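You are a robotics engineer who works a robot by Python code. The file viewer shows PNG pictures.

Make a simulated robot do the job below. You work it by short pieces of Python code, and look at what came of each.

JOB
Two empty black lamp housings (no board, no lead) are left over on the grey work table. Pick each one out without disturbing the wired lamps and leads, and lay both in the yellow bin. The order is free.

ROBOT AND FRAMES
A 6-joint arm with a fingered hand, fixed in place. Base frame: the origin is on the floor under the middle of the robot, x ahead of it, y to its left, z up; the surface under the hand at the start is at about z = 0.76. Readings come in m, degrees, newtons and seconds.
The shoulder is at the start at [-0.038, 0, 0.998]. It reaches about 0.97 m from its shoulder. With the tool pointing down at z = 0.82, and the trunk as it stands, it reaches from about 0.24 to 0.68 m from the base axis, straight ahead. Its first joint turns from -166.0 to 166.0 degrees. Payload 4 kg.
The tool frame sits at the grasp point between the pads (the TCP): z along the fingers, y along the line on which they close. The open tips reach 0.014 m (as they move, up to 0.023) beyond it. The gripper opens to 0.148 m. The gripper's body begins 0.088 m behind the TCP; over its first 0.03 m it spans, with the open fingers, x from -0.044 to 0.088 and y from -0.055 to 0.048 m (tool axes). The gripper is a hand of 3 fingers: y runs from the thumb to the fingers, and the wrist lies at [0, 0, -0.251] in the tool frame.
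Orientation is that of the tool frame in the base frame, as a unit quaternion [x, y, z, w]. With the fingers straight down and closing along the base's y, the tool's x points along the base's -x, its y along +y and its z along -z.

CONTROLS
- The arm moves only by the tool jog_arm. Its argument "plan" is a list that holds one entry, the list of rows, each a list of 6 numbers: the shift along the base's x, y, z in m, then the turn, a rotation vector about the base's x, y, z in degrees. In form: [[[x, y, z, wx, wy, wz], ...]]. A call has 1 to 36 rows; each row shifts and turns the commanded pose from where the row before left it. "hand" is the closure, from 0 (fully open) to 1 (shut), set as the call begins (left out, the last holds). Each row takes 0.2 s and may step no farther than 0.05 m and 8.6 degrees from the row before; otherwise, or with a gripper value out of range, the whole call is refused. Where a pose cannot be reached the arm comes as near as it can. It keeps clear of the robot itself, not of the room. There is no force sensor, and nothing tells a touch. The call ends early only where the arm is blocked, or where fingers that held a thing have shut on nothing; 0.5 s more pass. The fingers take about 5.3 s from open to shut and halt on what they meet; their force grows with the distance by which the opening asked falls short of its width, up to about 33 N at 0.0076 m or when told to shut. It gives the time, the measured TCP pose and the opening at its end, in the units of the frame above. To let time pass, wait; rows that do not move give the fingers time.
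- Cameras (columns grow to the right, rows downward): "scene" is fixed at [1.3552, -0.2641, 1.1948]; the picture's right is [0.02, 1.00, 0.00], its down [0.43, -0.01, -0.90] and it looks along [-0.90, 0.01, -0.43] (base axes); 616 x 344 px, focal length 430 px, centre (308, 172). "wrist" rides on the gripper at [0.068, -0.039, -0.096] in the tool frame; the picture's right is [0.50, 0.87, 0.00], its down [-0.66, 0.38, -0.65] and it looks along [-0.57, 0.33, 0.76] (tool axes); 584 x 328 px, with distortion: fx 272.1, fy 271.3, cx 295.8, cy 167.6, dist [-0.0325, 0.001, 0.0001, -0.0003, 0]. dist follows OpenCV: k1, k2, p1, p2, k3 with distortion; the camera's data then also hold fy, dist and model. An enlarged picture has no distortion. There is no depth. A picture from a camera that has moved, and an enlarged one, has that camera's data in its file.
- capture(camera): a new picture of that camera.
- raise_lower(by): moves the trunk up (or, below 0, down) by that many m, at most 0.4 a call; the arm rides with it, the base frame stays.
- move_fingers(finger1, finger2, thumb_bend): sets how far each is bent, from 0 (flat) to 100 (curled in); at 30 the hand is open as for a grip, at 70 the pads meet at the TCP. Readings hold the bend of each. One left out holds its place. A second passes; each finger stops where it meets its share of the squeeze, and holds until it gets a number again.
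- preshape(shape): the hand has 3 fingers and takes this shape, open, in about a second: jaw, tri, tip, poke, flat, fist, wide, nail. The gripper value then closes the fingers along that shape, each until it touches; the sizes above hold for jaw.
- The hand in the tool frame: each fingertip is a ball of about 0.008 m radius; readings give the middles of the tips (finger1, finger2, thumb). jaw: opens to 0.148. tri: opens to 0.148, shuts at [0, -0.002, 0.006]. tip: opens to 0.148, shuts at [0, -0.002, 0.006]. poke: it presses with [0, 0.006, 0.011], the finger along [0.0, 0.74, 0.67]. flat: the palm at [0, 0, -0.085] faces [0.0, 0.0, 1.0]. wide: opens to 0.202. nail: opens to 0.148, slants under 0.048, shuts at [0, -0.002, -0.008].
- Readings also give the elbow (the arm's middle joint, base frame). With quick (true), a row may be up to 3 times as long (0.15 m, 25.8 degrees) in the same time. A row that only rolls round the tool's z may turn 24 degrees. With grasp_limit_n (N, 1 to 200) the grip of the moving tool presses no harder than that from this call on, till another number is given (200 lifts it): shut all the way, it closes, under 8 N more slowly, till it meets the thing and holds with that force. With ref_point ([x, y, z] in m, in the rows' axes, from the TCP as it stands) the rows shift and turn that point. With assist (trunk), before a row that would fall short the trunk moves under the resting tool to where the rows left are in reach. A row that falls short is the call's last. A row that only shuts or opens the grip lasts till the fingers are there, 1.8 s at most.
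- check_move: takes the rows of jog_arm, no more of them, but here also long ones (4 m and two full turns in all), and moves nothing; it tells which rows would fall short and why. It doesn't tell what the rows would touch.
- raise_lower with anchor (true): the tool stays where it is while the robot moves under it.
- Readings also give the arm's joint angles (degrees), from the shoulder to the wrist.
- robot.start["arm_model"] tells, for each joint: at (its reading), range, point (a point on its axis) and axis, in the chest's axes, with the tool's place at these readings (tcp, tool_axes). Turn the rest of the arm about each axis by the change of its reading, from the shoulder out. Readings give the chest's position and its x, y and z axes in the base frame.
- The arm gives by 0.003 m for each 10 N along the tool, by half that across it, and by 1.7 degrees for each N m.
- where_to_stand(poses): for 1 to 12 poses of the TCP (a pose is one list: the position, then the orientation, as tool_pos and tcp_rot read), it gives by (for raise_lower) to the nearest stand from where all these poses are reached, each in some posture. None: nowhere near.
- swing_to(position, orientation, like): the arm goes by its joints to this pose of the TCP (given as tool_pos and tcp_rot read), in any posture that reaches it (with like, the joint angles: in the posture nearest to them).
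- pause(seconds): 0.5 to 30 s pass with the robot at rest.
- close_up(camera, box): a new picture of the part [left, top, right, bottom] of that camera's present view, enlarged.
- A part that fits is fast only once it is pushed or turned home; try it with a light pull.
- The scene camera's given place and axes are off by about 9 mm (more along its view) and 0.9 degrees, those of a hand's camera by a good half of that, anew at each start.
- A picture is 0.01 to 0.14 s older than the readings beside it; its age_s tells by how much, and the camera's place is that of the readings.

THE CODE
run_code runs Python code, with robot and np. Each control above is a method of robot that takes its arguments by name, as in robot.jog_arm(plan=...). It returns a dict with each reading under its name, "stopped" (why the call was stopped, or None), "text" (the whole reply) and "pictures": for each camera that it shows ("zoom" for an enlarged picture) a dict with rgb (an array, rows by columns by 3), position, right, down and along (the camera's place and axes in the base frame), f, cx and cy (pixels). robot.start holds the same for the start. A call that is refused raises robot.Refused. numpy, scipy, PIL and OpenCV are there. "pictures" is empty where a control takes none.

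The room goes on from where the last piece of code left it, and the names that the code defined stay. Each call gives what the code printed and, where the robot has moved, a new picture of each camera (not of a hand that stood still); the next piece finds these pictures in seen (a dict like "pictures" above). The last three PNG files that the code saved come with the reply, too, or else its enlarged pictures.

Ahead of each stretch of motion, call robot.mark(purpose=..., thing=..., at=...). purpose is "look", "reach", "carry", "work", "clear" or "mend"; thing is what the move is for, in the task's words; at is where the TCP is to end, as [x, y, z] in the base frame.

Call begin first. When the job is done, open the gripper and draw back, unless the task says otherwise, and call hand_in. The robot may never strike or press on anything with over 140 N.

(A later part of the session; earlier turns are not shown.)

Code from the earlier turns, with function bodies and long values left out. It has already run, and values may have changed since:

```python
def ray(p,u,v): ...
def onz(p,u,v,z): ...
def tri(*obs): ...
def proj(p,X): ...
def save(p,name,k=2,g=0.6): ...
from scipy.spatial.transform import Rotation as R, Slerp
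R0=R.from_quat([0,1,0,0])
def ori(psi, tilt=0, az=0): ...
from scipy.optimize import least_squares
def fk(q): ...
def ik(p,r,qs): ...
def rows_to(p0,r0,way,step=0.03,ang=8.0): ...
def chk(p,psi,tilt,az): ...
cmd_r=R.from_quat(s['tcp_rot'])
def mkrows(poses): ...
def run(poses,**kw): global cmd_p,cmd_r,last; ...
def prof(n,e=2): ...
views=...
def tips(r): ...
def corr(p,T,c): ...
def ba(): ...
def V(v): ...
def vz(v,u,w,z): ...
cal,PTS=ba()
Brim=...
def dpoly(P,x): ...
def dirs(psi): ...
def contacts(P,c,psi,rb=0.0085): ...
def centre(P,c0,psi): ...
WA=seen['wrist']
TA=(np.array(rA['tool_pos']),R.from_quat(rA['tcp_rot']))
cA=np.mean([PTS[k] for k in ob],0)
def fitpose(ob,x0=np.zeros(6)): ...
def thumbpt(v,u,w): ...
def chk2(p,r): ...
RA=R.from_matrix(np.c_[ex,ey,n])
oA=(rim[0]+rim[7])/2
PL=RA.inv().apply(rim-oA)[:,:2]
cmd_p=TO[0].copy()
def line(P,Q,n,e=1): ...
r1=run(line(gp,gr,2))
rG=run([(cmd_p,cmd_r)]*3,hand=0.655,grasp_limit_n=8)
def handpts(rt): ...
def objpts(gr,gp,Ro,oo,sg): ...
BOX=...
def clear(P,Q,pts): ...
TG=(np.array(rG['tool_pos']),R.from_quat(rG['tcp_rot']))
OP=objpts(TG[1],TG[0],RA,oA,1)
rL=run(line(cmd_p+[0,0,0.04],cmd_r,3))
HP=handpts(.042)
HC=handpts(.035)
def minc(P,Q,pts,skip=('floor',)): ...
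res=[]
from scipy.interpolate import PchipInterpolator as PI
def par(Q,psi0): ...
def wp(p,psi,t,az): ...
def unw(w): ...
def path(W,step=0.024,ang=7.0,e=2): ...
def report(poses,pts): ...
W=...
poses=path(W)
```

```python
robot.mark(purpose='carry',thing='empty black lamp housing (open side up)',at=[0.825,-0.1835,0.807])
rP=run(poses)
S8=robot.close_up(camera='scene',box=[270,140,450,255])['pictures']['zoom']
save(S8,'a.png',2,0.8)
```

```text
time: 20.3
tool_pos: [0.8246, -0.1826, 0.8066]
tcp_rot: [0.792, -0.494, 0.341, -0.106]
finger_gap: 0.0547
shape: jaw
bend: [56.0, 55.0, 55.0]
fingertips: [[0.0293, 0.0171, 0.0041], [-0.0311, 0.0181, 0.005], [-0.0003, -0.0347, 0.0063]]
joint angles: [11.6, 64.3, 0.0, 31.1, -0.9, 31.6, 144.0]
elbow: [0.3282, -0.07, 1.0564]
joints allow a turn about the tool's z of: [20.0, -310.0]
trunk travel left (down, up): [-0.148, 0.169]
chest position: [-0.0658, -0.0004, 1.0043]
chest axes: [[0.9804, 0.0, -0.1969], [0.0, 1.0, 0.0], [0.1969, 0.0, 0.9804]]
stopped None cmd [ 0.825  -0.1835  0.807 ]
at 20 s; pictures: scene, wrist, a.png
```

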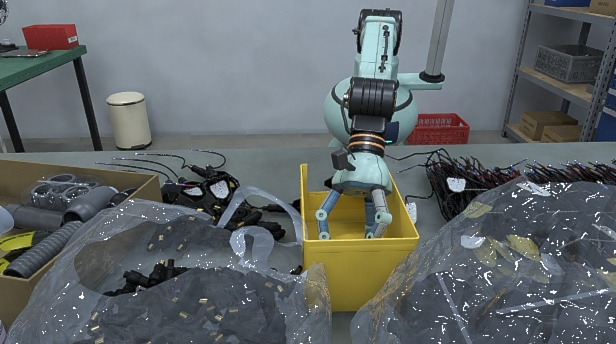

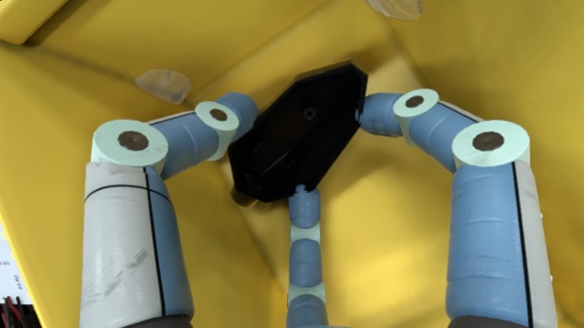

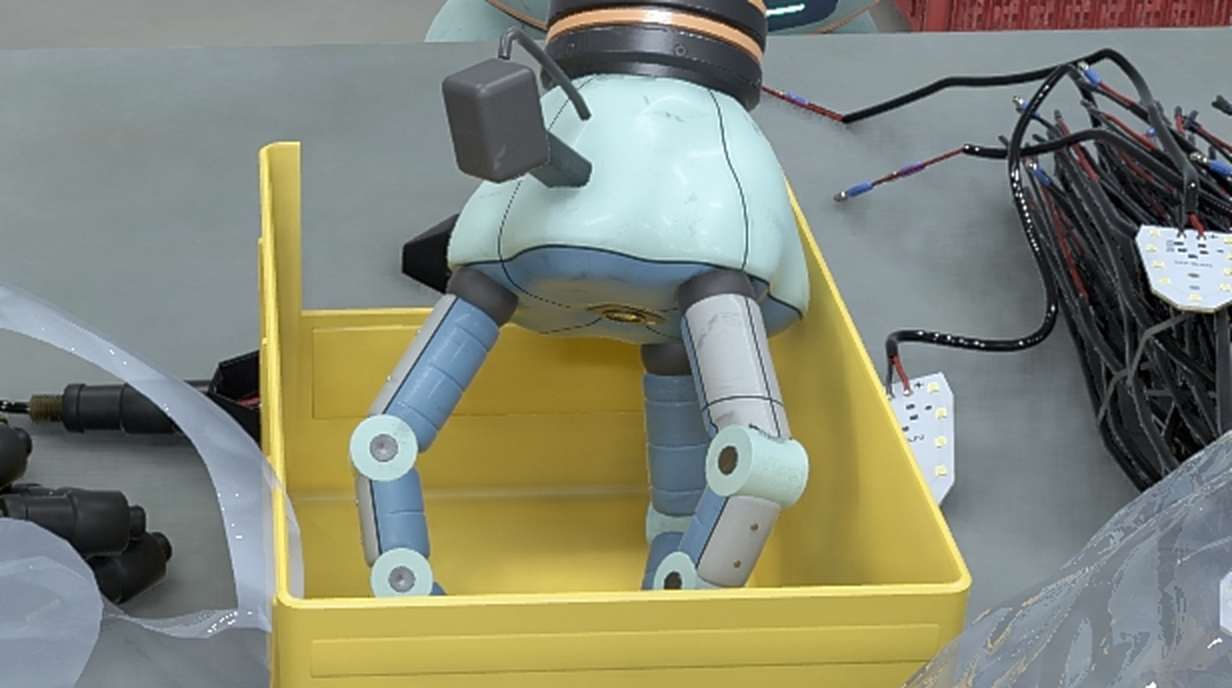

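```python
robot.mark(purpose='clear',thing='empty black lamp housing (open side up)',at=[0.825,-0.1835,0.805])
P=cmd_p+[0,0,-0.002]
rR=run([(P,cmd_r)]*3,hand=0.53)
W11=robot.close_up(camera='wrist',box=[130,40,470,300])['pictures']['zoom']
save(W11,'a.png',3,0.5)
```

```text
time: 21.3
tool_pos: [0.8254, -0.1823, 0.8054]
tcp_rot: [0.792, -0.494, 0.342, -0.107]
finger_gap: 0.0703
shape: jaw
bend: [52.0, 52.0, 51.0]
fingertips: [[0.0358, 0.0213, 0.0041], [-0.0373, 0.0218, 0.0042], [0.0006, -0.043, 0.0058]]
joint angles: [11.6, 64.4, 0.0, 31.3, -0.9, 31.4, 144.0]
elbow: [0.3282, -0.0712, 1.0539]
joints allow a turn about the tool's z of: [20.0, -310.0]
trunk travel left (down, up): [-0.148, 0.169]
chest position: [-0.0658, -0.0004, 1.0043]
chest axes: [[0.9804, 0.0, -0.1969], [0.0, 1.0, 0.0], [0.1969, 0.0, 0.9804]]
stopped None cmd [ 0.825  -0.1835  0.805 ]
at 21 s; pictures: scene, wrist, a.png
```

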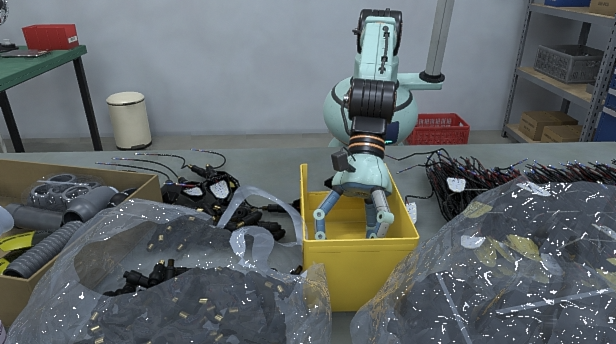

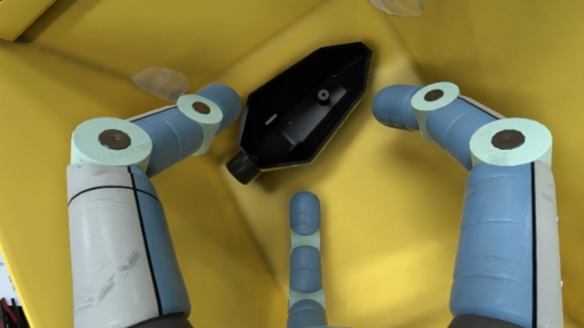

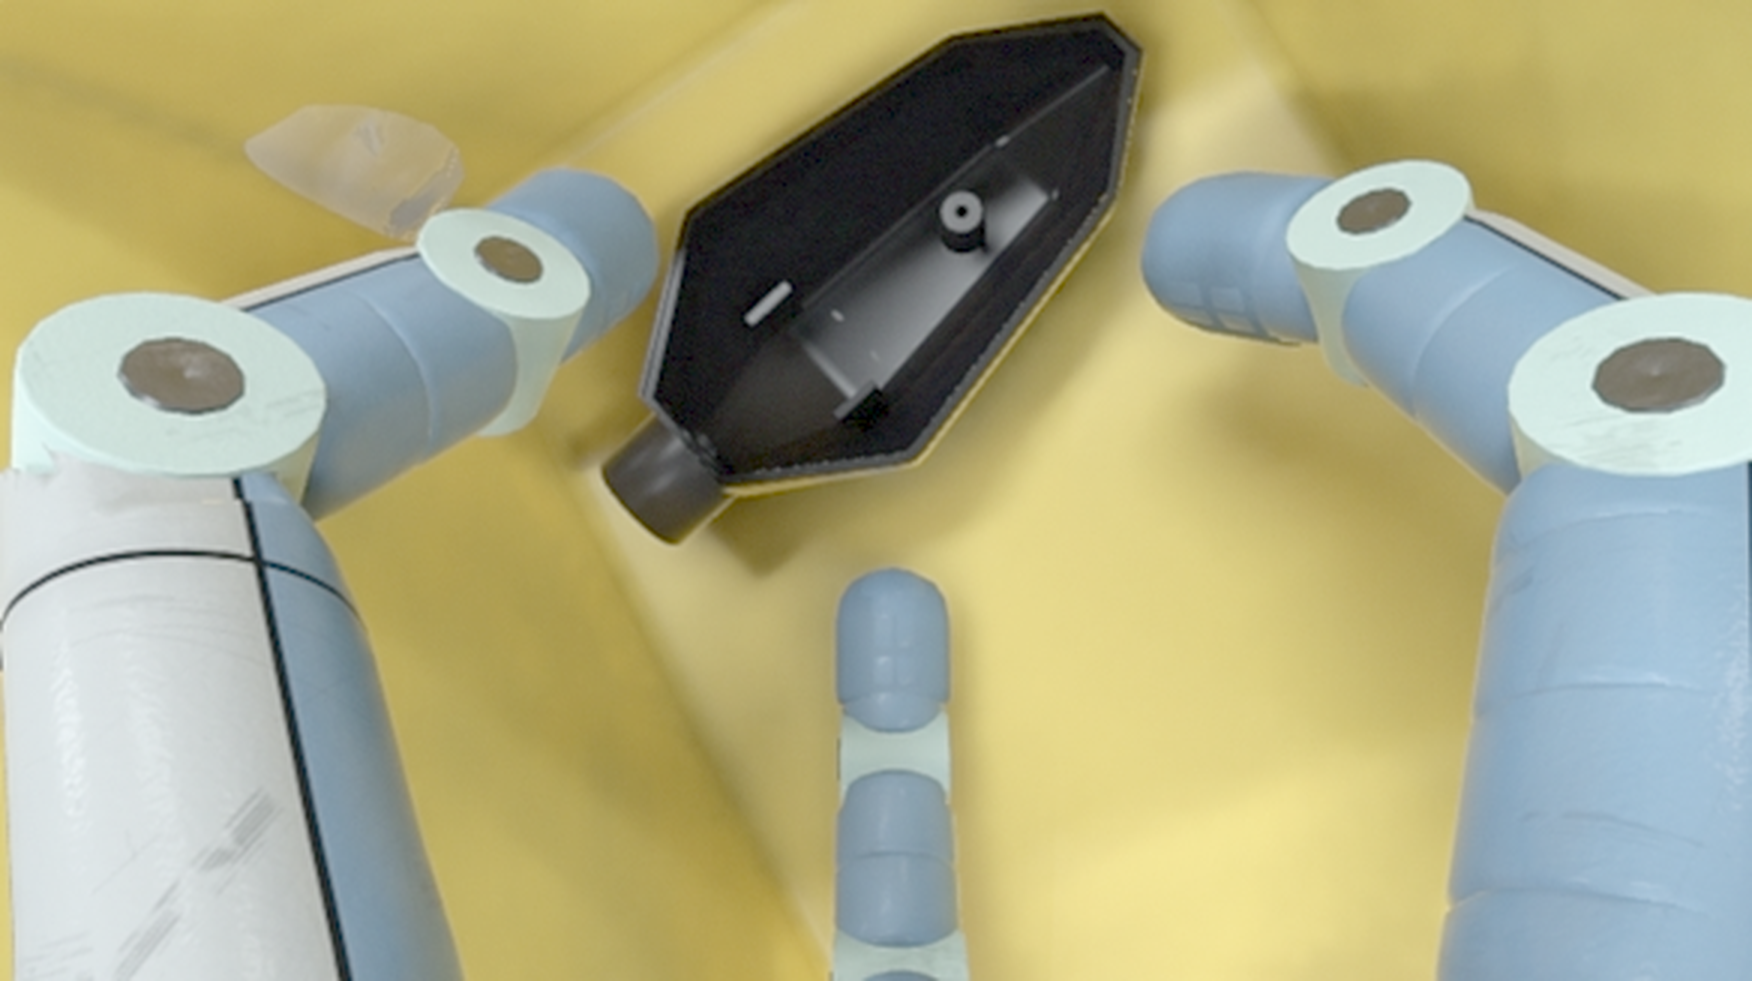

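```python
TR=(np.array(rR['tool_pos']),R.from_quat(rR['tcp_rot']))
T1=(np.array(r1['tool_pos']),R.from_quat(r1['tcp_rot']))
views.update({'W11':(W11,TR,3)})
ob3={'A boss':[('W11',961,211)],'A wide+':[('W11',686,213)],'A col+':[('W11',640,397)],'A col-':[('W11',726,484)],'A wide-':[('W11',915,462)],'A mid-':[('W11',1116,203)],'A tip-':[('W11',1142,50)],'A tip+':[('W11',1104,12)],'A mid+':[('W11',950,37)]}
xA3,e=fitpose(ob3,np.array([0.29,0.06,0,0,0,-1.1]));print(xA3[:3],np.degrees(xA3[3:]),e)
A3={k:R.from_rotvec(xA3[3:]).apply(PTS[k]-cA)+cA+xA3[:3] for k in ob3}
for k,v in A3.items():print(k,v)
a=(PTS['B top+col']+PTS['B top-col'])/2;b=(PTS['B top+tip']+PTS['B top-tip'])/2
yawB=np.degrees(np.arctan2(*(b-a)[[1,0]]));RB=R.from_euler('z',yawB,degrees=True)
oB=np.r_[(a-RB.apply([0.0232,0,0]))[:2],0.7605];print(yawB,oB)
gB=oB+RB.apply([0.043,-0.0063,0.0137]);qB=RB*ori(-174);print(gB,yawB-174)
W=[wp(cmd_p,-244,42,-15),wp([.795,-.1828,.866],-244,39,-15),wp([.735,-.181,.92],-244,29,-15),wp([.64,-.176,.922],-254,14,-15),wp([.552,-.168,.875],-271,3,-15),wp([gB[0],gB[1],.81],yawB-174,0,0),wp([gB[0],gB[1],.779],yawB-174,0,0)]
poses=path(W,step=0.028);report(poses,handpts(.045))
```

```text
[0.2978 0.0421 0.0021] [  1.2103  -1.8658 -70.6805] 0.5503000313102496
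A boss [ 0.8546 -0.204   0.7733]
A wide+ [ 0.8714 -0.1687  0.7895]
A col+ [ 0.8507 -0.1501  0.7921]
A col- [ 0.8326 -0.1546  0.7917]
A wide- [ 0.8224 -0.181   0.7884]
A mid- [ 0.8412 -0.2227  0.7829]
A tip- [ 0.8582 -0.2368  0.7809]
A tip+ [ 0.8662 -0.2352  0.781 ]
A mid+ [ 0.875  -0.2146  0.7837]
-104.87743853983635 [ 0.5419 -0.1253  0.7605]
[ 0.5248 -0.1652  0.7742] -278.87743853983636
[ 0.822  -0.1834  0.8142] (0.0083, 'floor', 'f2') [ 12.  62.   0.  34.  -1.  31. 144.] 0.0
[ 0.8148 -0.1833  0.8319] (0.0084, 'wall-', 'f1') [ 12.  59.   0.  38.  -1.  31. 144.] 0.0
[ 0.8016 -0.183   0.8562] (0.0103, 'wall+', 'f2') [ 12.  55.   0.  42.  -0.  33. 143.] 0.0
[ 0.7857 -0.1826  0.8789] (0.0099, 'wall+', 'f2') [ 12.  51.   0.  46.   0.  35. 142.] 0.0
[ 0.7657 -0.182   0.9027] (0.0186, 'wall+', 'f2') [ 13.  47.   0.  47.   1.  40. 141.] 0.0
[ 0.743  -0.1813  0.9184] (0.028, 'post+', 'f2') [ 13.  44.   0.  49.   2.  46. 141.] 0.0
[ 0.7183 -0.1803  0.9207] (0.0242, 'post+', 'f2') [ 14.  42.   0.  52.   3.  49. 140.] 0.0
[ 0.69   -0.179   0.9215] (0.0267, 'post+', 'f2') [ 15.  39.   0.  55.   3.  53. 142.] 0.0
[ 0.6608 -0.1773  0.9219] (0.0397, 'post-', 'f1') [ 15.  37.   0.  58.   3.  57. 145.] 0.0
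[ 0.6336 -0.1755  0.9217] (0.0462, 'post+', 'th') [ 16.  35.   0.  62.   4.  60. 148.] 0.0
[ 0.606  -0.1733  0.914 ] (0.0467, 'post+', 'th') [ 16.  33.   0.  66.   4.  61. 152.] 0.0
[ 0.5794 -0.1707  0.8993] (0.0579, 'post+', 'th') [ 17.  31.   0.  71.   4.  60. 157.] 0.0
[ 0.5578 -0.1686  0.8814] (0.0696, 'post+', 'th') [ 17.  31.   0.  76.   4.  59. 161.] 0.0
[ 0.5424 -0.167   0.8614] (0.0741, 'post+', 'th') [ 17.  31.   0.  79.   4.  58. 165.] 0.0
[ 0.5295 -0.1657  0.8348] (0.0827, 'post+', 'th') [ 17.  32.   0.  82.   4.  55. 168.] 0.0
[ 0.5248 -0.1652  0.8069] (0.0791, 'front', 'th') [ 17.  33.   0.  84.   4.  52. 170.] 0.0
[ 0.5248 -0.1652  0.7885] (0.0765, 'front', 'th') [ 17.  35.   0.  84.   4.  50. 170.] 0.0
[ 0.5248 -0.1652  0.779 ] (0.0764, 'front', 'th') [ 17.  36.   0.  84.   4.  49. 170.] 0.0
18 0.03106055613517386 6.166794529662544
every row is in reach
fingertips at the last pose, as now bent (base frame): [[0.498, -0.198, 0.774], [0.509, -0.125, 0.774], [0.567, -0.171, 0.773]]
at 21 s; pictures: scene, wrist
```

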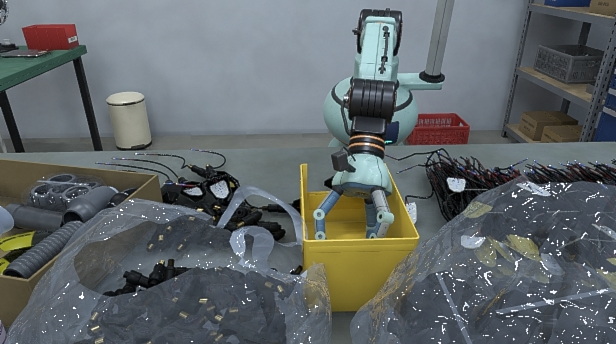

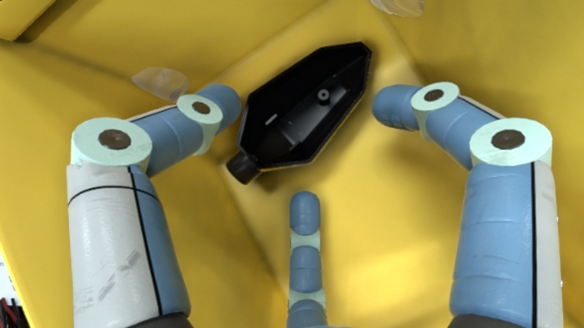

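```python
robot.mark(purpose='reach',thing='empty black lamp housing (dome up)',at=[float(v) for v in gB])
rB=run(poses,hand=0.50)
W12=robot.close_up(camera='wrist',box=[130,20,470,240])['pictures']['zoom']
S9=robot.close_up(camera='scene',box=[295,140,395,200])['pictures']['zoom']
save(W12,'a.png',3,0.5);save(S9,'b.png',3,0.55)
print(RB.inv().apply(tips(rB)-oB))
```

```text
time: 25.4
tool_pos: [0.5239, -0.1645, 0.7793]
tcp_rot: [-0.65, 0.76, 0.004, 0.0]
finger_gap: 0.0741
shape: jaw
bend: [50.0, 50.0, 50.0]
fingertips: [[0.0398, 0.0229, 0.0062], [-0.038, 0.0223, 0.0045], [-0.0003, -0.0454, 0.006]]
joint angles: [16.9, 36.0, 0.0, 83.9, 4.6, 49.6, 169.3]
elbow: [0.2553, -0.0723, 1.2265]
joints allow a turn about the tool's z of: [0.0, -340.0]
trunk travel left (down, up): [-0.148, 0.169]
chest position: [-0.0658, -0.0004, 1.0043]
chest axes: [[0.9804, 0.0, -0.197], [0.0, 1.0, 0.0], [0.197, 0.0, 0.9804]]
stopped None cmd [ 0.5248 -0.1652  0.779 ]
[[ 0.0845 -0.026   0.0125]
 [ 0.007  -0.0335  0.0146]
 [ 0.0375  0.0377  0.0125]]
at 25 s; pictures: scene, wrist, a.png, b.png
```

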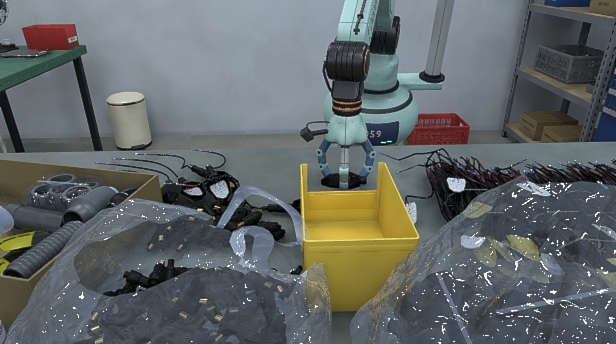

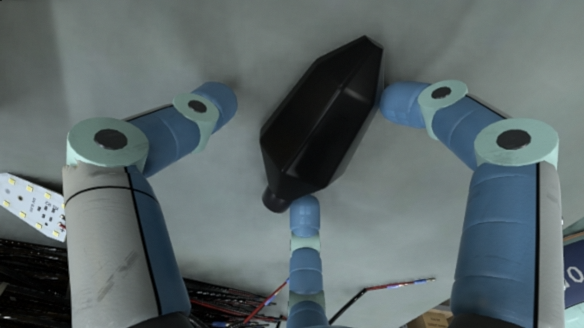

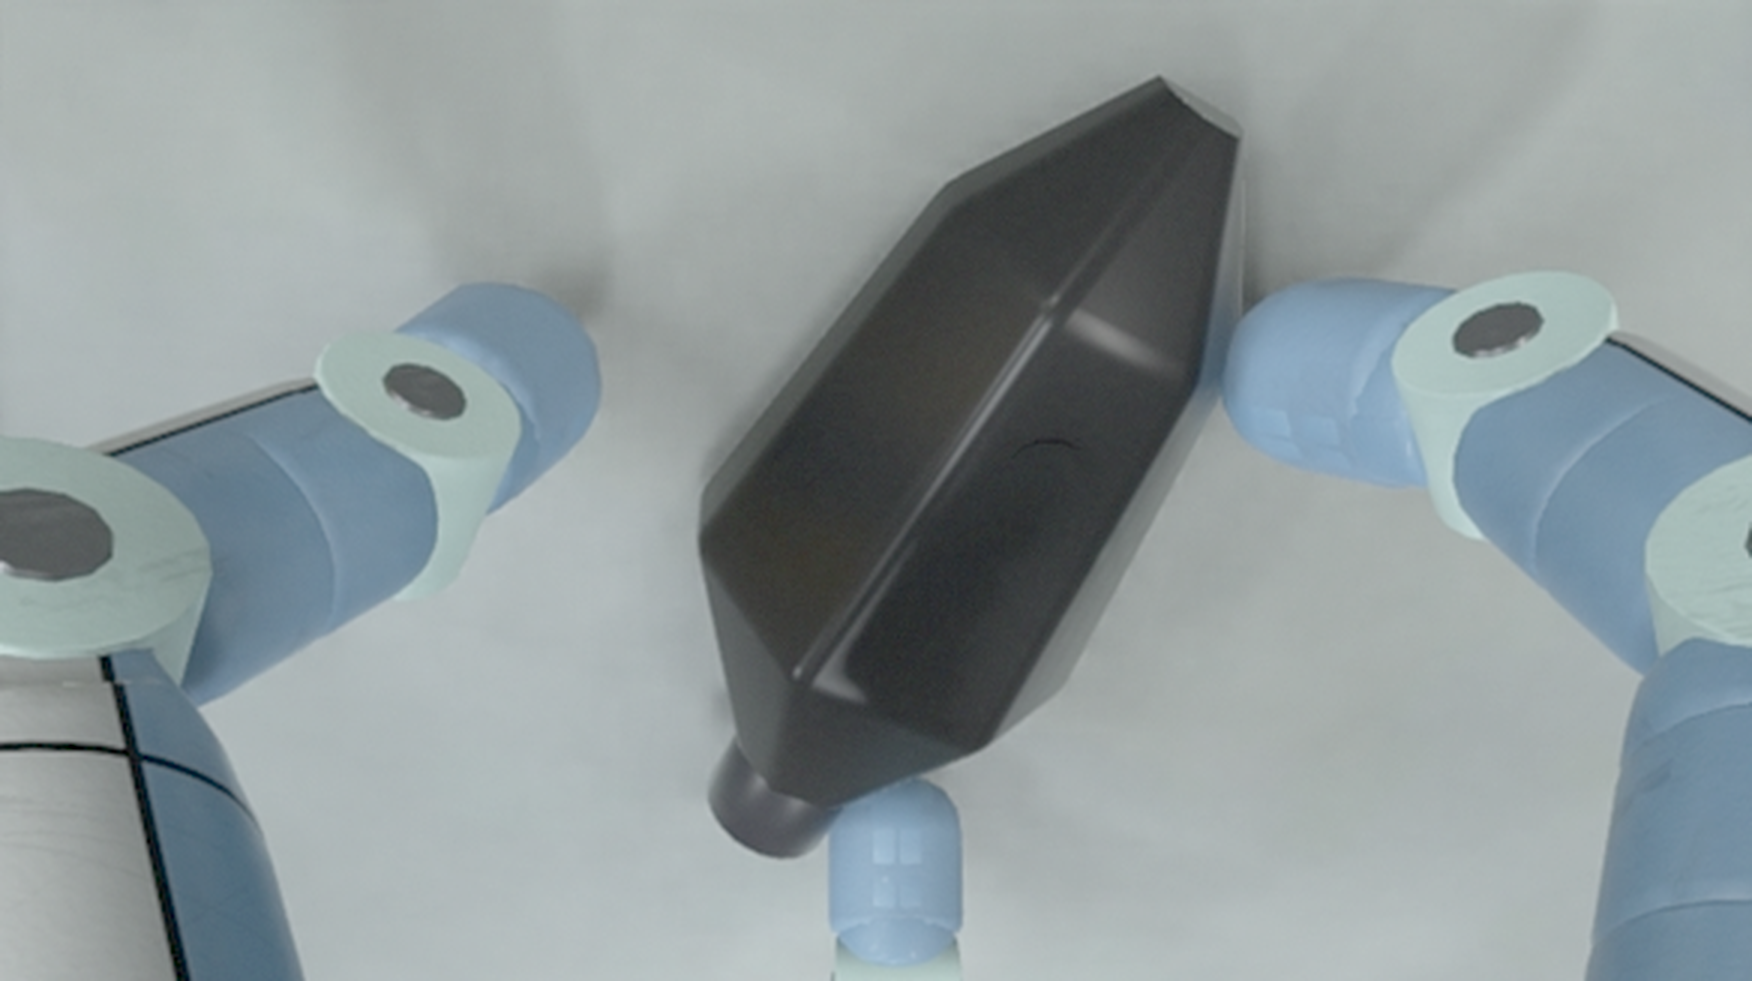

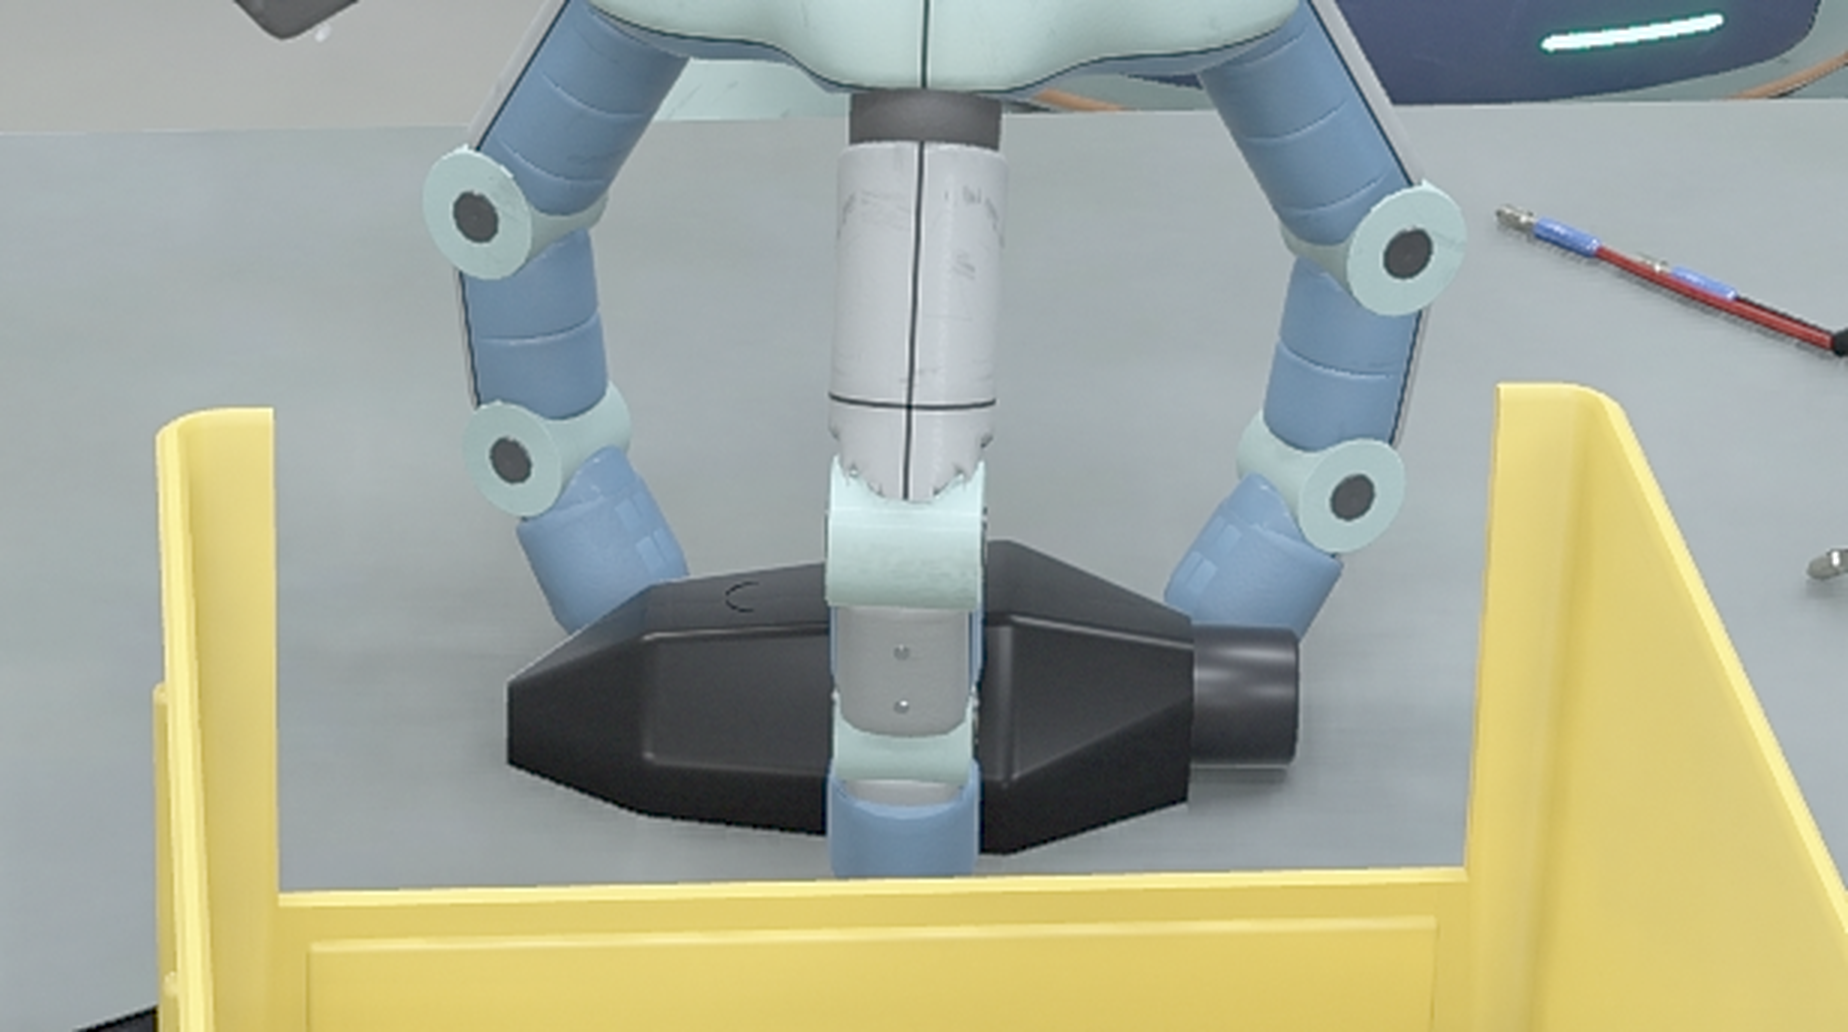

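```python
TB=(np.array(rB['tool_pos']),R.from_quat(rB['tcp_rot']))
views.update({'W12':(W12,TB,3),'S9':(S9,None,3)})
for k in('post-','post+','low-','low+','B top+col','B top-col','B top+tip','B rim+mid'):print(k,proj(V('S9'),PTS[k])*3,proj(V('W12'),PTS[k])*3)
N={}
for k,a,b in[('B top+col',(1005,620),(797,680)),('B top-col',(1008,541),(985,748)),('B top+tip',(645,637),(1048,308)),('B top-tip',(648,585),(1195,378)),('B rim+mid',(645,815),(945,185)),('B rim+wide',(1008,853),(702,492)),('B rim+tip',(509,764),(1160,76)),('B wall+wide',(1005,778),(700,545)),('B wall+mid',(648,757),(945,220))]:
    X,e=tri((V('S9'),a[0]/3,a[1]/3),(V('W12'),b[0]/3,b[1]/3));N[k]=X;print(k,X,np.round(e,4),X-PTS[k] if k in PTS else '')
```

```text
post- [269.5003 411.9236] [3947.9436 1798.0275]
post+ [1502.0922  384.5868] [-4128.5139  2279.1181]
low- [276.9773 895.3593] [-311562.0921 -218480.6259]
low+ [1463.5642  872.8101] [-1478.3659   840.1518]
B top+col [1061.954   674.5648] [656.4702 684.0742]
B top-col [1087.5272  594.2916] [832.8695 773.4026]
B top+tip [702.7853 665.5371] [959.0733 357.7971]
B rim+mid [687.0417 841.7959] [860.2116 209.2266]
B top+col [ 0.5333 -0.1565  0.7867] [0.0005 0.0005] [-0.0137 -0.0058  0.0006]
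B top-col [ 0.5102 -0.1536  0.7862] [0.0008 0.0008] [-0.0148 -0.0089 -0.0001]
B top+tip [ 0.5264 -0.2011  0.7822] [0.0004 0.0004] [-0.0048 -0.0073  0.0016]
B top-tip [ 0.5108 -0.1997  0.7818] [0.0005 0.0005] [-0.0065 -0.0098  0.0012]
B rim+mid [ 0.5349 -0.2013  0.7614] [0.0002 0.0002] [-0.0068 -0.005   0.0003]
B rim+wide [ 0.5467 -0.1573  0.7606] [0.001 0.001] 
B rim+tip [ 0.5206 -0.2176  0.7617] [0.0001 0.0001] 
B wall+wide [ 0.546  -0.1577  0.7709] [0.0007 0.0007] [-0.0151 -0.0032  0.0002]
B wall+mid [ 0.5352 -0.201   0.7698] [0.0002 0.0002] [-0.0071 -0.0052  0.0008]
at 25 s; pictures: none, as the robot has not moved
```

```python
views['S8']=(S8,None,2)
print('tip in S8 seen ~(403,273): old',proj(V('S8'),Brim['tip+'])*2,'new',proj(V('S8'),N['B rim+tip'])*2)
for nm,r in(('rL',rL),('rP',rP),('rG',rG)):print(nm,list(r['pictures']))
TL=(np.array(rL['tool_pos']),R.from_quat(rL['tcp_rot']))
pl=dict(WA);dq=TL[1]*TA[1].inv();pl['position']=TL[0]+dq.apply(WA['position']-TA[0])
for k in('right','down','along'):pl[k]=dq.apply(WA[k])
pl=corr(pl,TL,cal)
print('after lift old',proj(pl,Brim['tip+']),proj(pl,PTS['B top+col']),proj(pl,PTS['B rim+mid']),'new',proj(pl,N['B rim+tip']),proj(pl,N['B top+col']),proj(pl,N['B rim+mid']))
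a=(N['B top+col']+N['B top-col'])/2;b=(N['B top+tip']+N['B top-tip'])/2
loc={'B top+col':(.0232,.0114),'B top-col':(.0232,-.0114),'B top+tip':(.0688,.0072),'B top-tip':(.0688,-.0072),'B rim+mid':(.0688,.0174),'B rim+wide':(.0232,.0253),'B rim+tip':(.0868,.0041)}
o=least_squares(lambda x:np.ravel([R.from_euler('z',x[2]).apply(np.r_[l,0])[:2]+x[:2]-N[k][:2] for k,l in loc.items()]),[.525,-.13,-1.7]);print(o.x[:2],np.degrees(o.x[2]),np.abs(o.fun).max())
yawB=np.degrees(o.x[2]);RB=R.from_euler('z',o.x[2]);oB=np.r_[o.x[:2],0.761]
L=RB.inv().apply(tips(rB)-oB);print(L,[round(float(dpoly(PL,l[:2])[0])-0.008,4) for l in L])
gB=oB+RB.apply([0.0428,-0.0063,0.0135]);qB=RB*ori(-174.5);print(gB,yawB-174.5)
```

```text
tip in S8 seen ~(403,273): old [402.5399 271.3447] new [381.6686 265.5974]
rL []
rP []
rG []
after lift old [252.5606  88.5162] [141.2068  35.0534] [238.4308  57.0097] new [261.5506  97.3912] [152.2678  63.7258] [243.553   69.9444]
[ 0.5238 -0.1317] -94.73763878117823 0.0011106680453025763
[[ 0.0707 -0.0229  0.012 ]
 [-0.0068 -0.0166  0.0141]
 [ 0.0357  0.0481  0.012 ]] [-0.002, 0.0021, 0.0169]
[ 0.514  -0.1738  0.7745] -269.23763878117825
at 25 s; pictures: none, as the robot has not moved
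```

```python
gB[2]=0.7742
ft=np.array(rB['fingertips']);sl=Slerp([0,1],R.concatenate([TB[1],qB]))
for u in (0,.33,.66,1):
    L=RB.inv().apply(TB[0]+(gB-TB[0])*u+sl(u).apply(ft)-oB)
    print(u,[round(float(dpoly(PL,l[:2])[0])-0.008,4) for l in L],L[:,2])
robot.mark(purpose='reach',thing='empty black lamp housing (dome up)',at=[float(v) for v in gB])
rB2=run(line(gB,qB,3))
W13=robot.close_up(camera='wrist',box=[130,20,470,240])['pictures']['zoom']
S10=robot.close_up(camera='scene',box=[295,140,395,200])['pictures']['zoom']
save(W13,'a.png',3,0.5);save(S10,'b.png',3,0.55)
print(RB.inv().apply(tips(rB2)-oB))
```

```text
0 [-0.002, 0.0021, 0.0169] [0.012  0.0141 0.012 ]
0.33 [0.0012, 0.0037, 0.0141] [0.0104 0.0123 0.0104]
0.66 [0.0046, 0.0052, 0.0112] [0.0087 0.0105 0.0088]
1 [0.0079, 0.0067, 0.0081] [0.007  0.0087 0.0072]
time: 26.4
tool_pos: [0.514, -0.1724, 0.7753]
tcp_rot: [0.712, -0.703, -0.002, -0.001]
finger_gap: 0.0735
shape: jaw
bend: [50.0, 50.0, 50.0]
fingertips: [[0.0378, 0.0225, 0.0063], [-0.038, 0.0223, 0.0045], [-0.0003, -0.0454, 0.006]]
joint angles: [17.9, 35.4, 0.0, 86.0, 4.8, 48.1, 158.5]
elbow: [0.248, -0.076, 1.2287]
joints allow a turn about the tool's z of: [10.0, -330.0]
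trunk travel left (down, up): [-0.148, 0.169]
chest position: [-0.0658, -0.0003, 1.0043]
chest axes: [[0.9804, 0.0, -0.1969], [0.0, 1.0, -0.0001], [0.1969, 0.0001, 0.9804]]
stopped None cmd [ 0.514  -0.1738  0.7742]
[[ 0.0811 -0.0252  0.0079]
 [ 0.0057 -0.0322  0.01  ]
 [ 0.0367  0.0388  0.0082]]
at 26 s; pictures: scene, wrist, a.png, b.png
```

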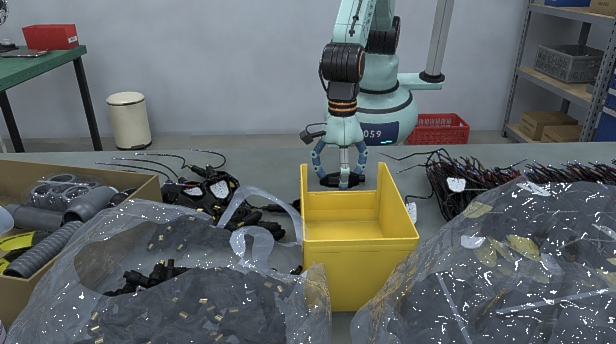

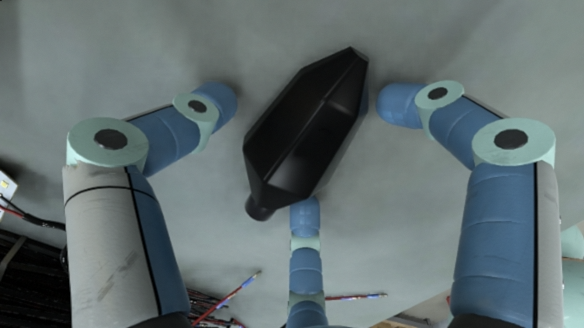

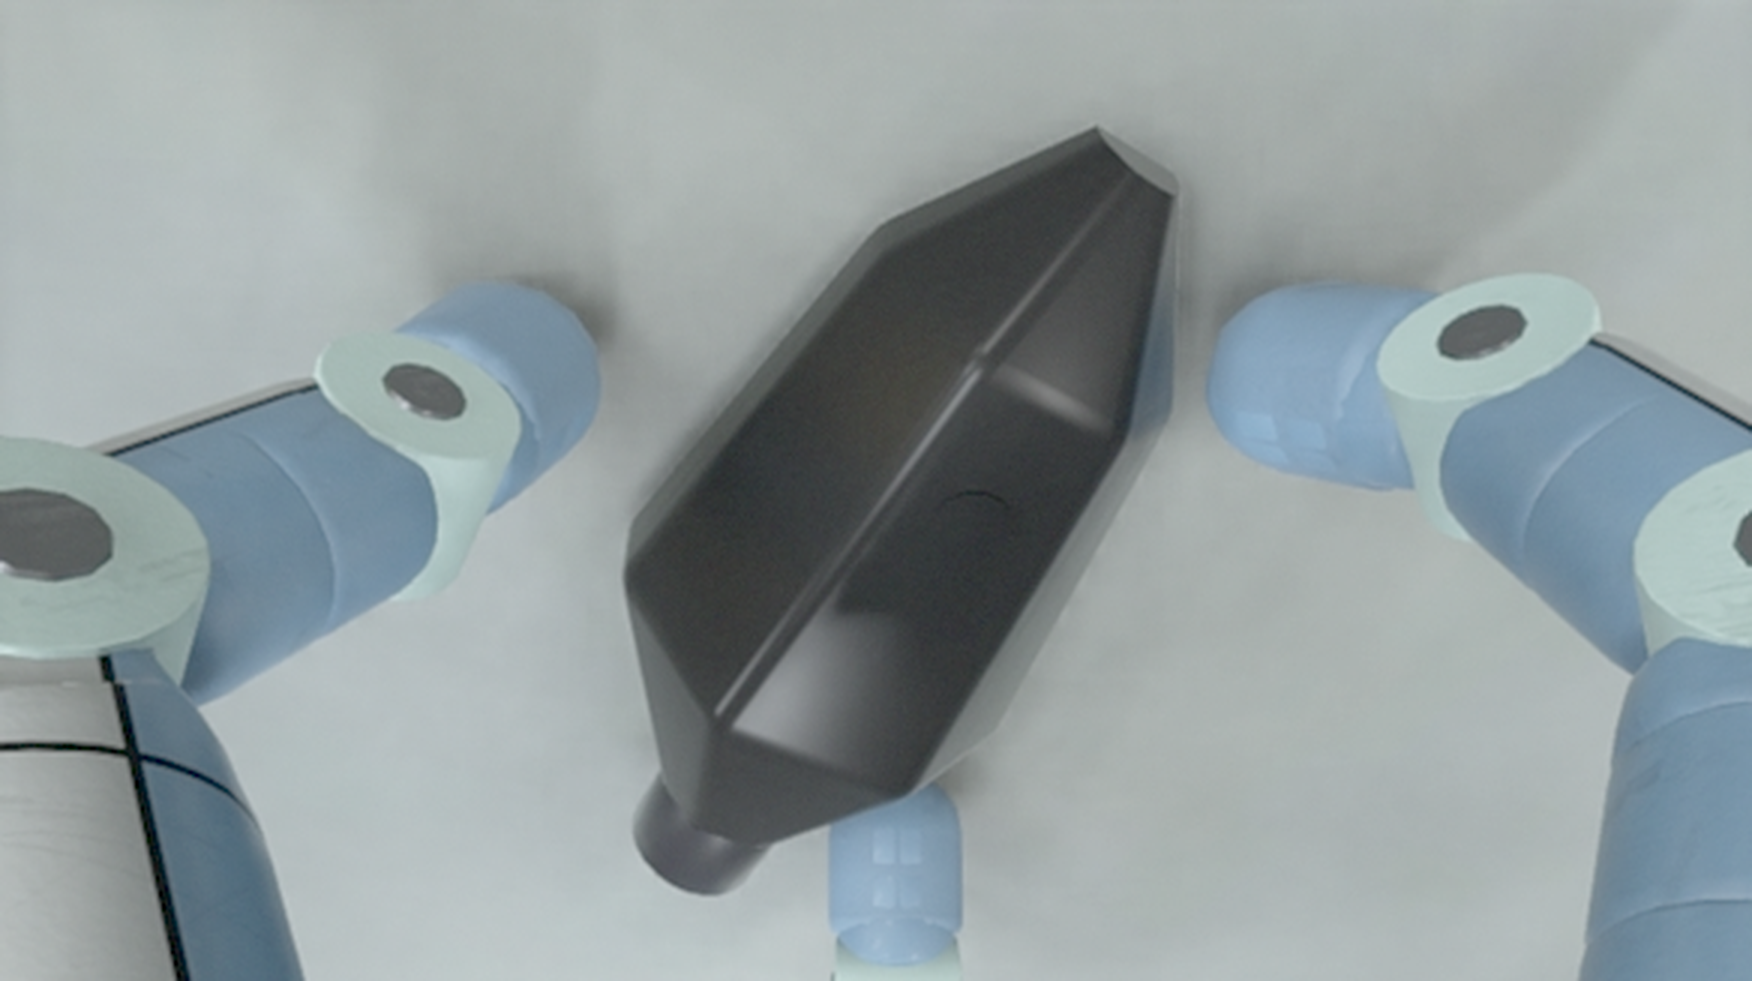

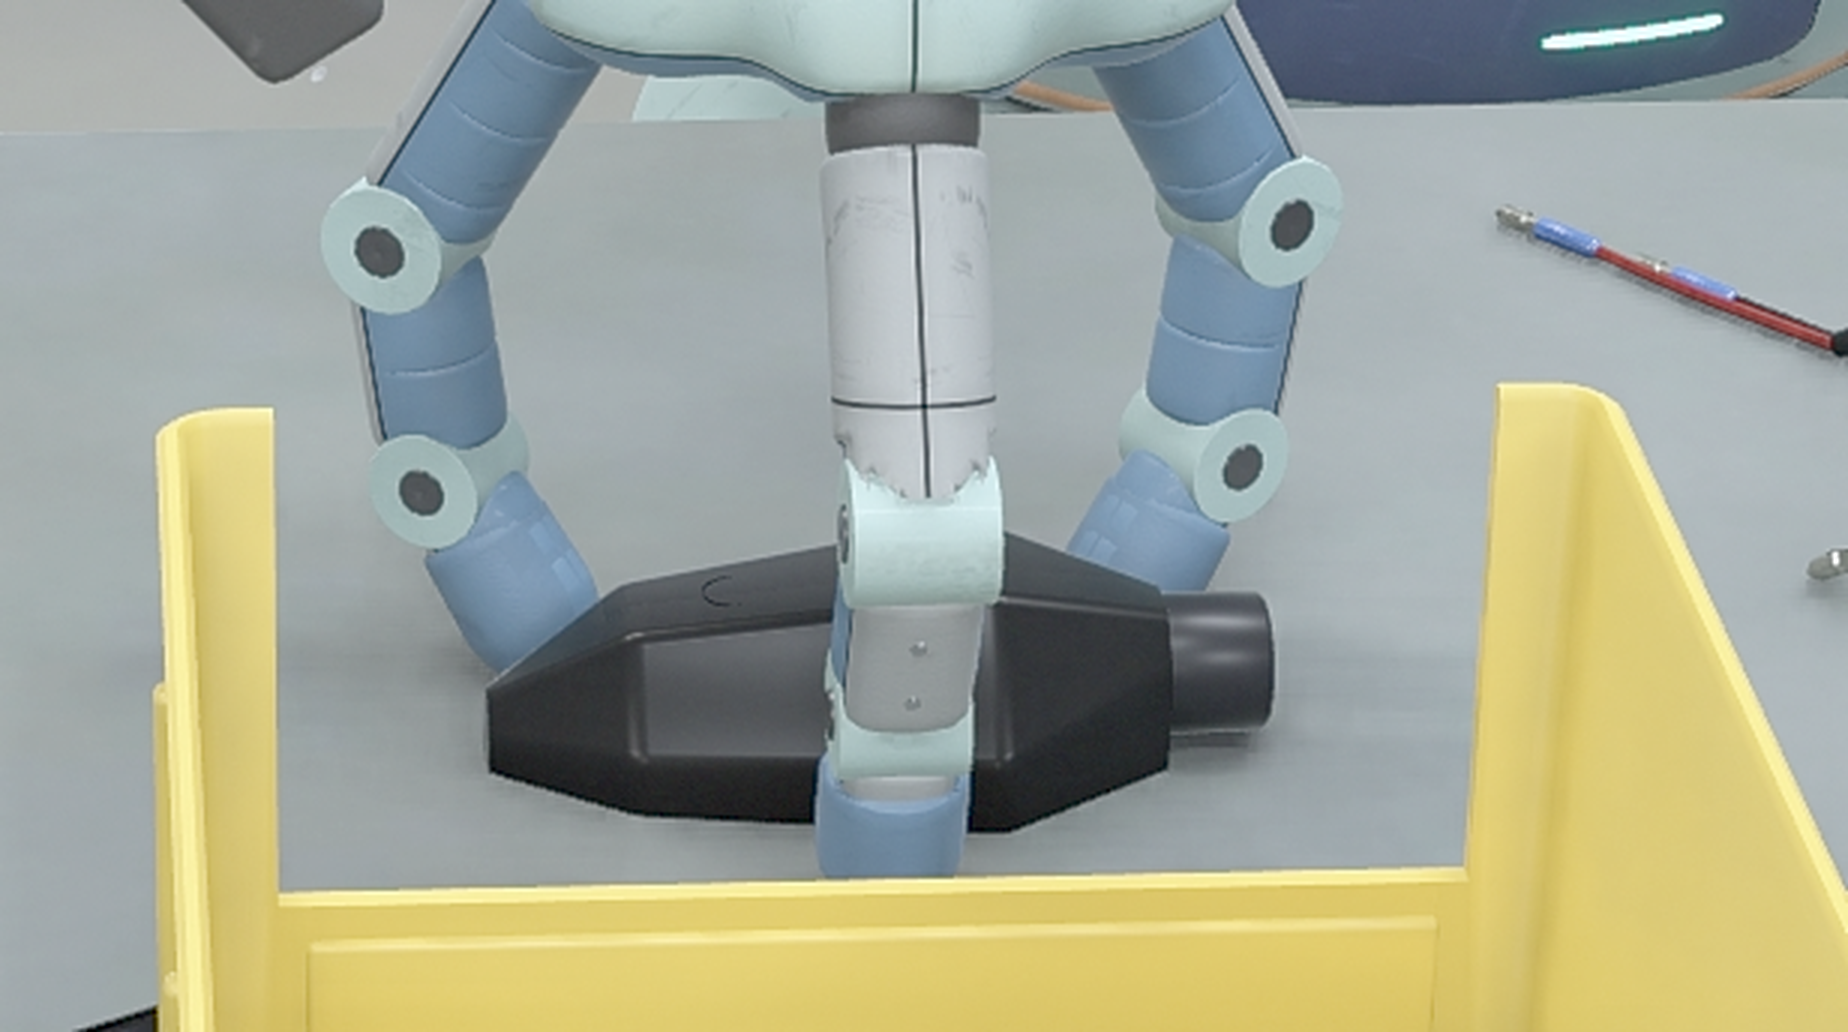

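```python
TB2=(np.array(rB2['tool_pos']),R.from_quat(rB2['tcp_rot']))
z=robot.close_up(camera='wrist',box=[130,20,470,240]);W14=z['pictures']['zoom']
S11=robot.close_up(camera='scene',box=[295,140,395,200])['pictures']['zoom']
def blob(p):
    m=p['rgb'].max(2)<45;ys,xs=np.nonzero(m);return xs.mean(),ys.mean(),m.sum()
print(blob(W13),blob(W14))
views.update({'W13':(W13,TB2,3),'S10':(S10,None,3)})
N={}
for k,a,b in[('B top+col',(995,598),(718,718)),('B top+tip',(628,638),(980,360)),('B top-tip',(622,585),(1120,432)),('B rim+mid',(638,815),(882,226)),('B rim+wide',(1008,832),(631,523)),('B rim+tip',(490,772),(1096,127)),('B wall+wide',(1003,760),(624,578)),('B wall+mid',(640,757),(885,258))]:
    X,e=tri((V('S10'),a[0]/3,a[1]/3),(V('W13'),b[0]/3,b[1]/3));N[k]=X;print(k,X,np.round(e,4))
o=least_squares(lambda x:np.ravel([R.from_euler('z',x[2]).apply(np.r_[l,0])[:2]+x[:2]-N[k][:2] for k,l in loc.items() if k in N]),[.525,-.13,-1.7]);print(o.x[:2],np.degrees(o.x[2]),np.abs(o.fun).max())
yawB=np.degrees(o.x[2]);RB=R.from_euler('z',o.x[2]);oB=np.r_[o.x[:2],0.761]
L=RB.inv().apply(tips(rB2)-oB);print(L,[round(float(dpoly(PL,l[:2])[0])-0.008,4) for l in L])
print('local psi',-269.24-yawB,'c',RB.inv().apply(TB2[0]-oB))
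gB=oB+RB.apply([0.0428,-0.0063,0.0135]);qB=RB*ori(-174.5);print(gB,yawB-174.5)
save(W14,'a.png',3,0.5)
```

```text
(np.float64(283.41898250257316), np.float64(165.06940155859434), np.int64(27204)) (np.float64(283.36046467627807), np.float64(164.47311461762592), np.int64(26427))
B top+col [ 0.5276 -0.1572  0.7868] [0.0006 0.0006]
B top+tip [ 0.5258 -0.203   0.7819] [0.0002 0.0002]
B top-tip [ 0.5108 -0.2031  0.7818] [0.0006 0.0006]
B rim+mid [ 0.5347 -0.2021  0.7614] [0.0001 0.0001]
B rim+wide [ 0.5413 -0.1565  0.7608] [0.0008 0.0008]
B rim+tip [ 0.5228 -0.2201  0.7618] [0. 0.]
B wall+wide [ 0.5406 -0.157   0.7709] [0.0004 0.0004]
B wall+mid [ 0.5346 -0.2021  0.7695] [0.0003 0.0003]
[ 0.5152 -0.1342] -87.70464833489854 0.0006583025111980556
[[ 0.0753 -0.0263  0.0079]
 [-0.0004 -0.024   0.01  ]
 [ 0.0391  0.0427  0.0082]] [0.0031, 0.0043, 0.012]
local psi -181.53535166510147 c [ 0.0382 -0.0027  0.0143]
[ 0.5106 -0.1772  0.7745] -262.20464833489854
at 26 s; pictures: a.png
```

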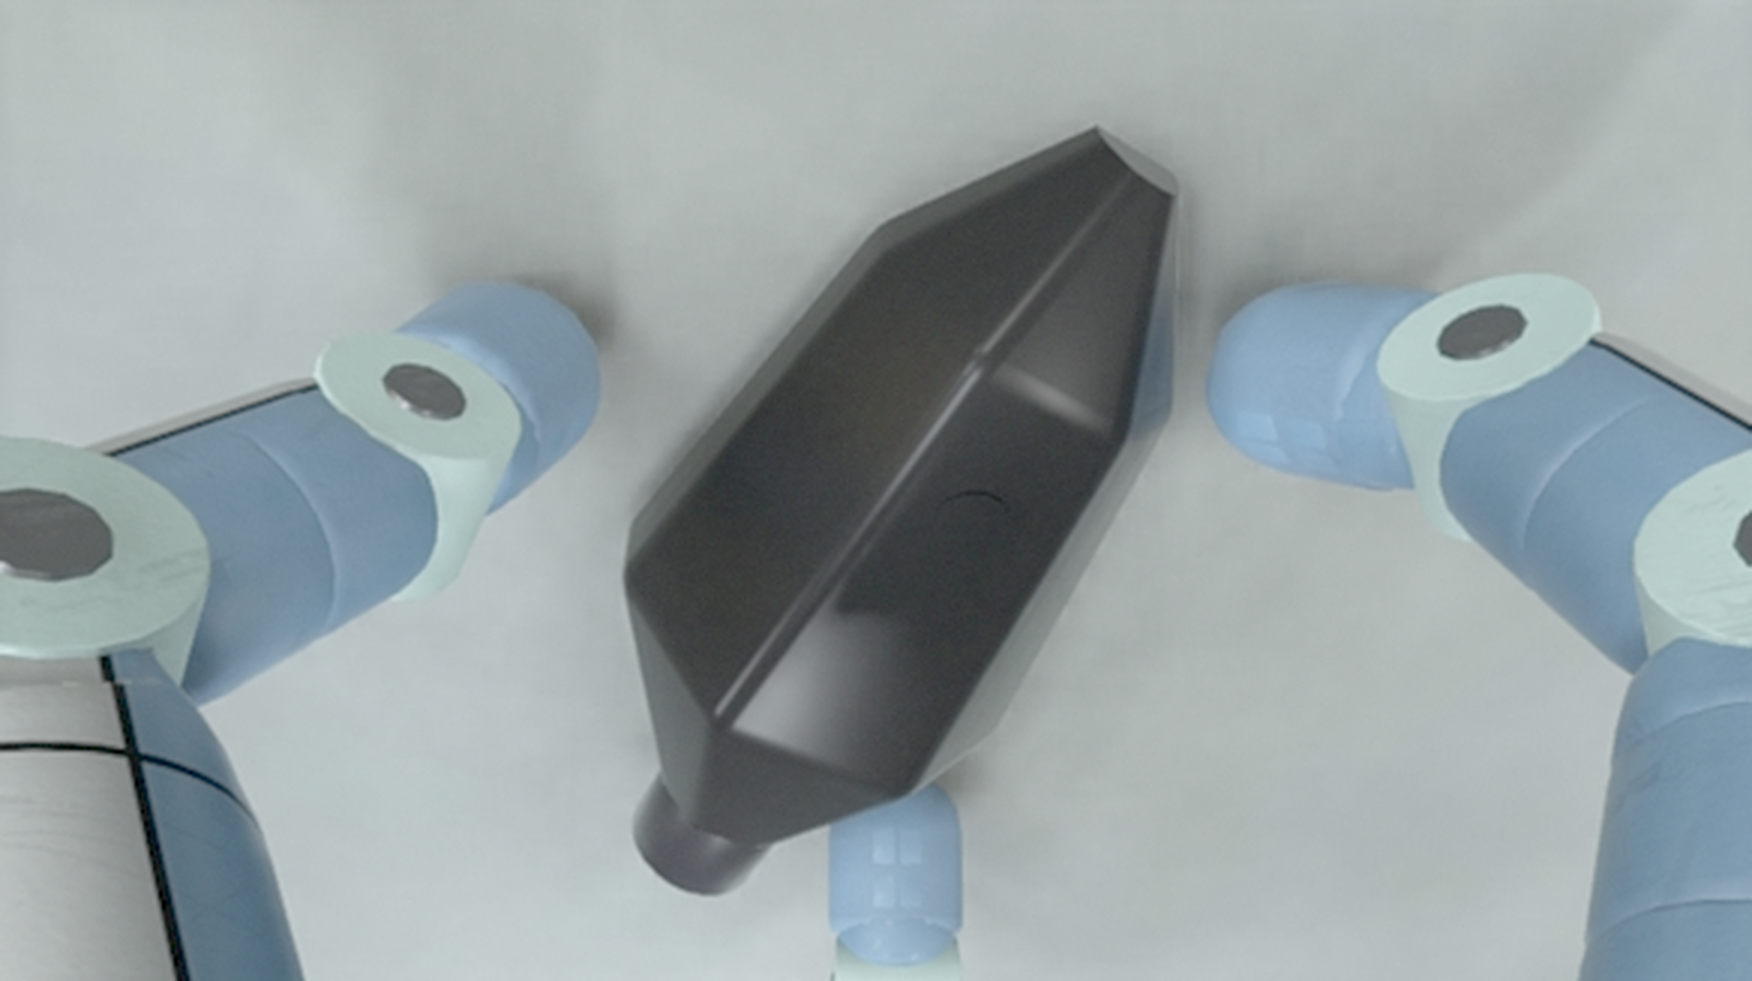

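```python
g=np.array([0.5106,-0.178,0.7736])
robot.mark(purpose='reach',thing='empty black lamp housing (dome up)',at=[float(v) for v in g])
rG2=run([(g,qB)]*4,hand=0.66,grasp_limit_n=8)
W15=robot.close_up(camera='wrist',box=[130,20,470,240])['pictures']['zoom']
S12=robot.close_up(camera='scene',box=[295,140,395,200])['pictures']['zoom']
save(W15,'a.png',3,0.5);save(S12,'b.png',3,0.55)
L=RB.inv().apply(tips(rG2)-oB);print(L,[round(float(dpoly(PL,l[:2])[0])-0.008,4) for l in L])
```

```text
time: 27.6
tool_pos: [0.5096, -0.1765, 0.775]
tcp_rot: [0.752, -0.659, -0.001, 0.001]
finger_gap: 0.0569
shape: jaw
bend: [58.0, 57.0, 54.0]
fingertips: [[0.0267, 0.0154, 0.0047], [-0.0268, 0.0173, 0.0041], [0.0002, -0.0363, 0.0051]]
joint angles: [18.4, 35.3, 0.0, 86.5, 4.7, 47.8, 151.1]
elbow: [0.2471, -0.0744, 1.2292]
joints allow a turn about the tool's z of: [20.0, -320.0]
trunk travel left (down, up): [-0.148, 0.169]
chest position: [-0.0659, -0.0004, 1.0043]
chest axes: [[0.9804, 0.0, -0.1969], [0.0, 1.0, 0.0], [0.1969, 0.0, 0.9804]]
stopped None cmd [ 0.5106 -0.178   0.7736]
[[ 0.0701 -0.0202  0.0093]
 [ 0.017  -0.027   0.01  ]
 [ 0.039   0.0289  0.0088]] [-0.0048, -0.0031, -0.0016]
at 28 s; pictures: scene, wrist, a.png, b.png
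```

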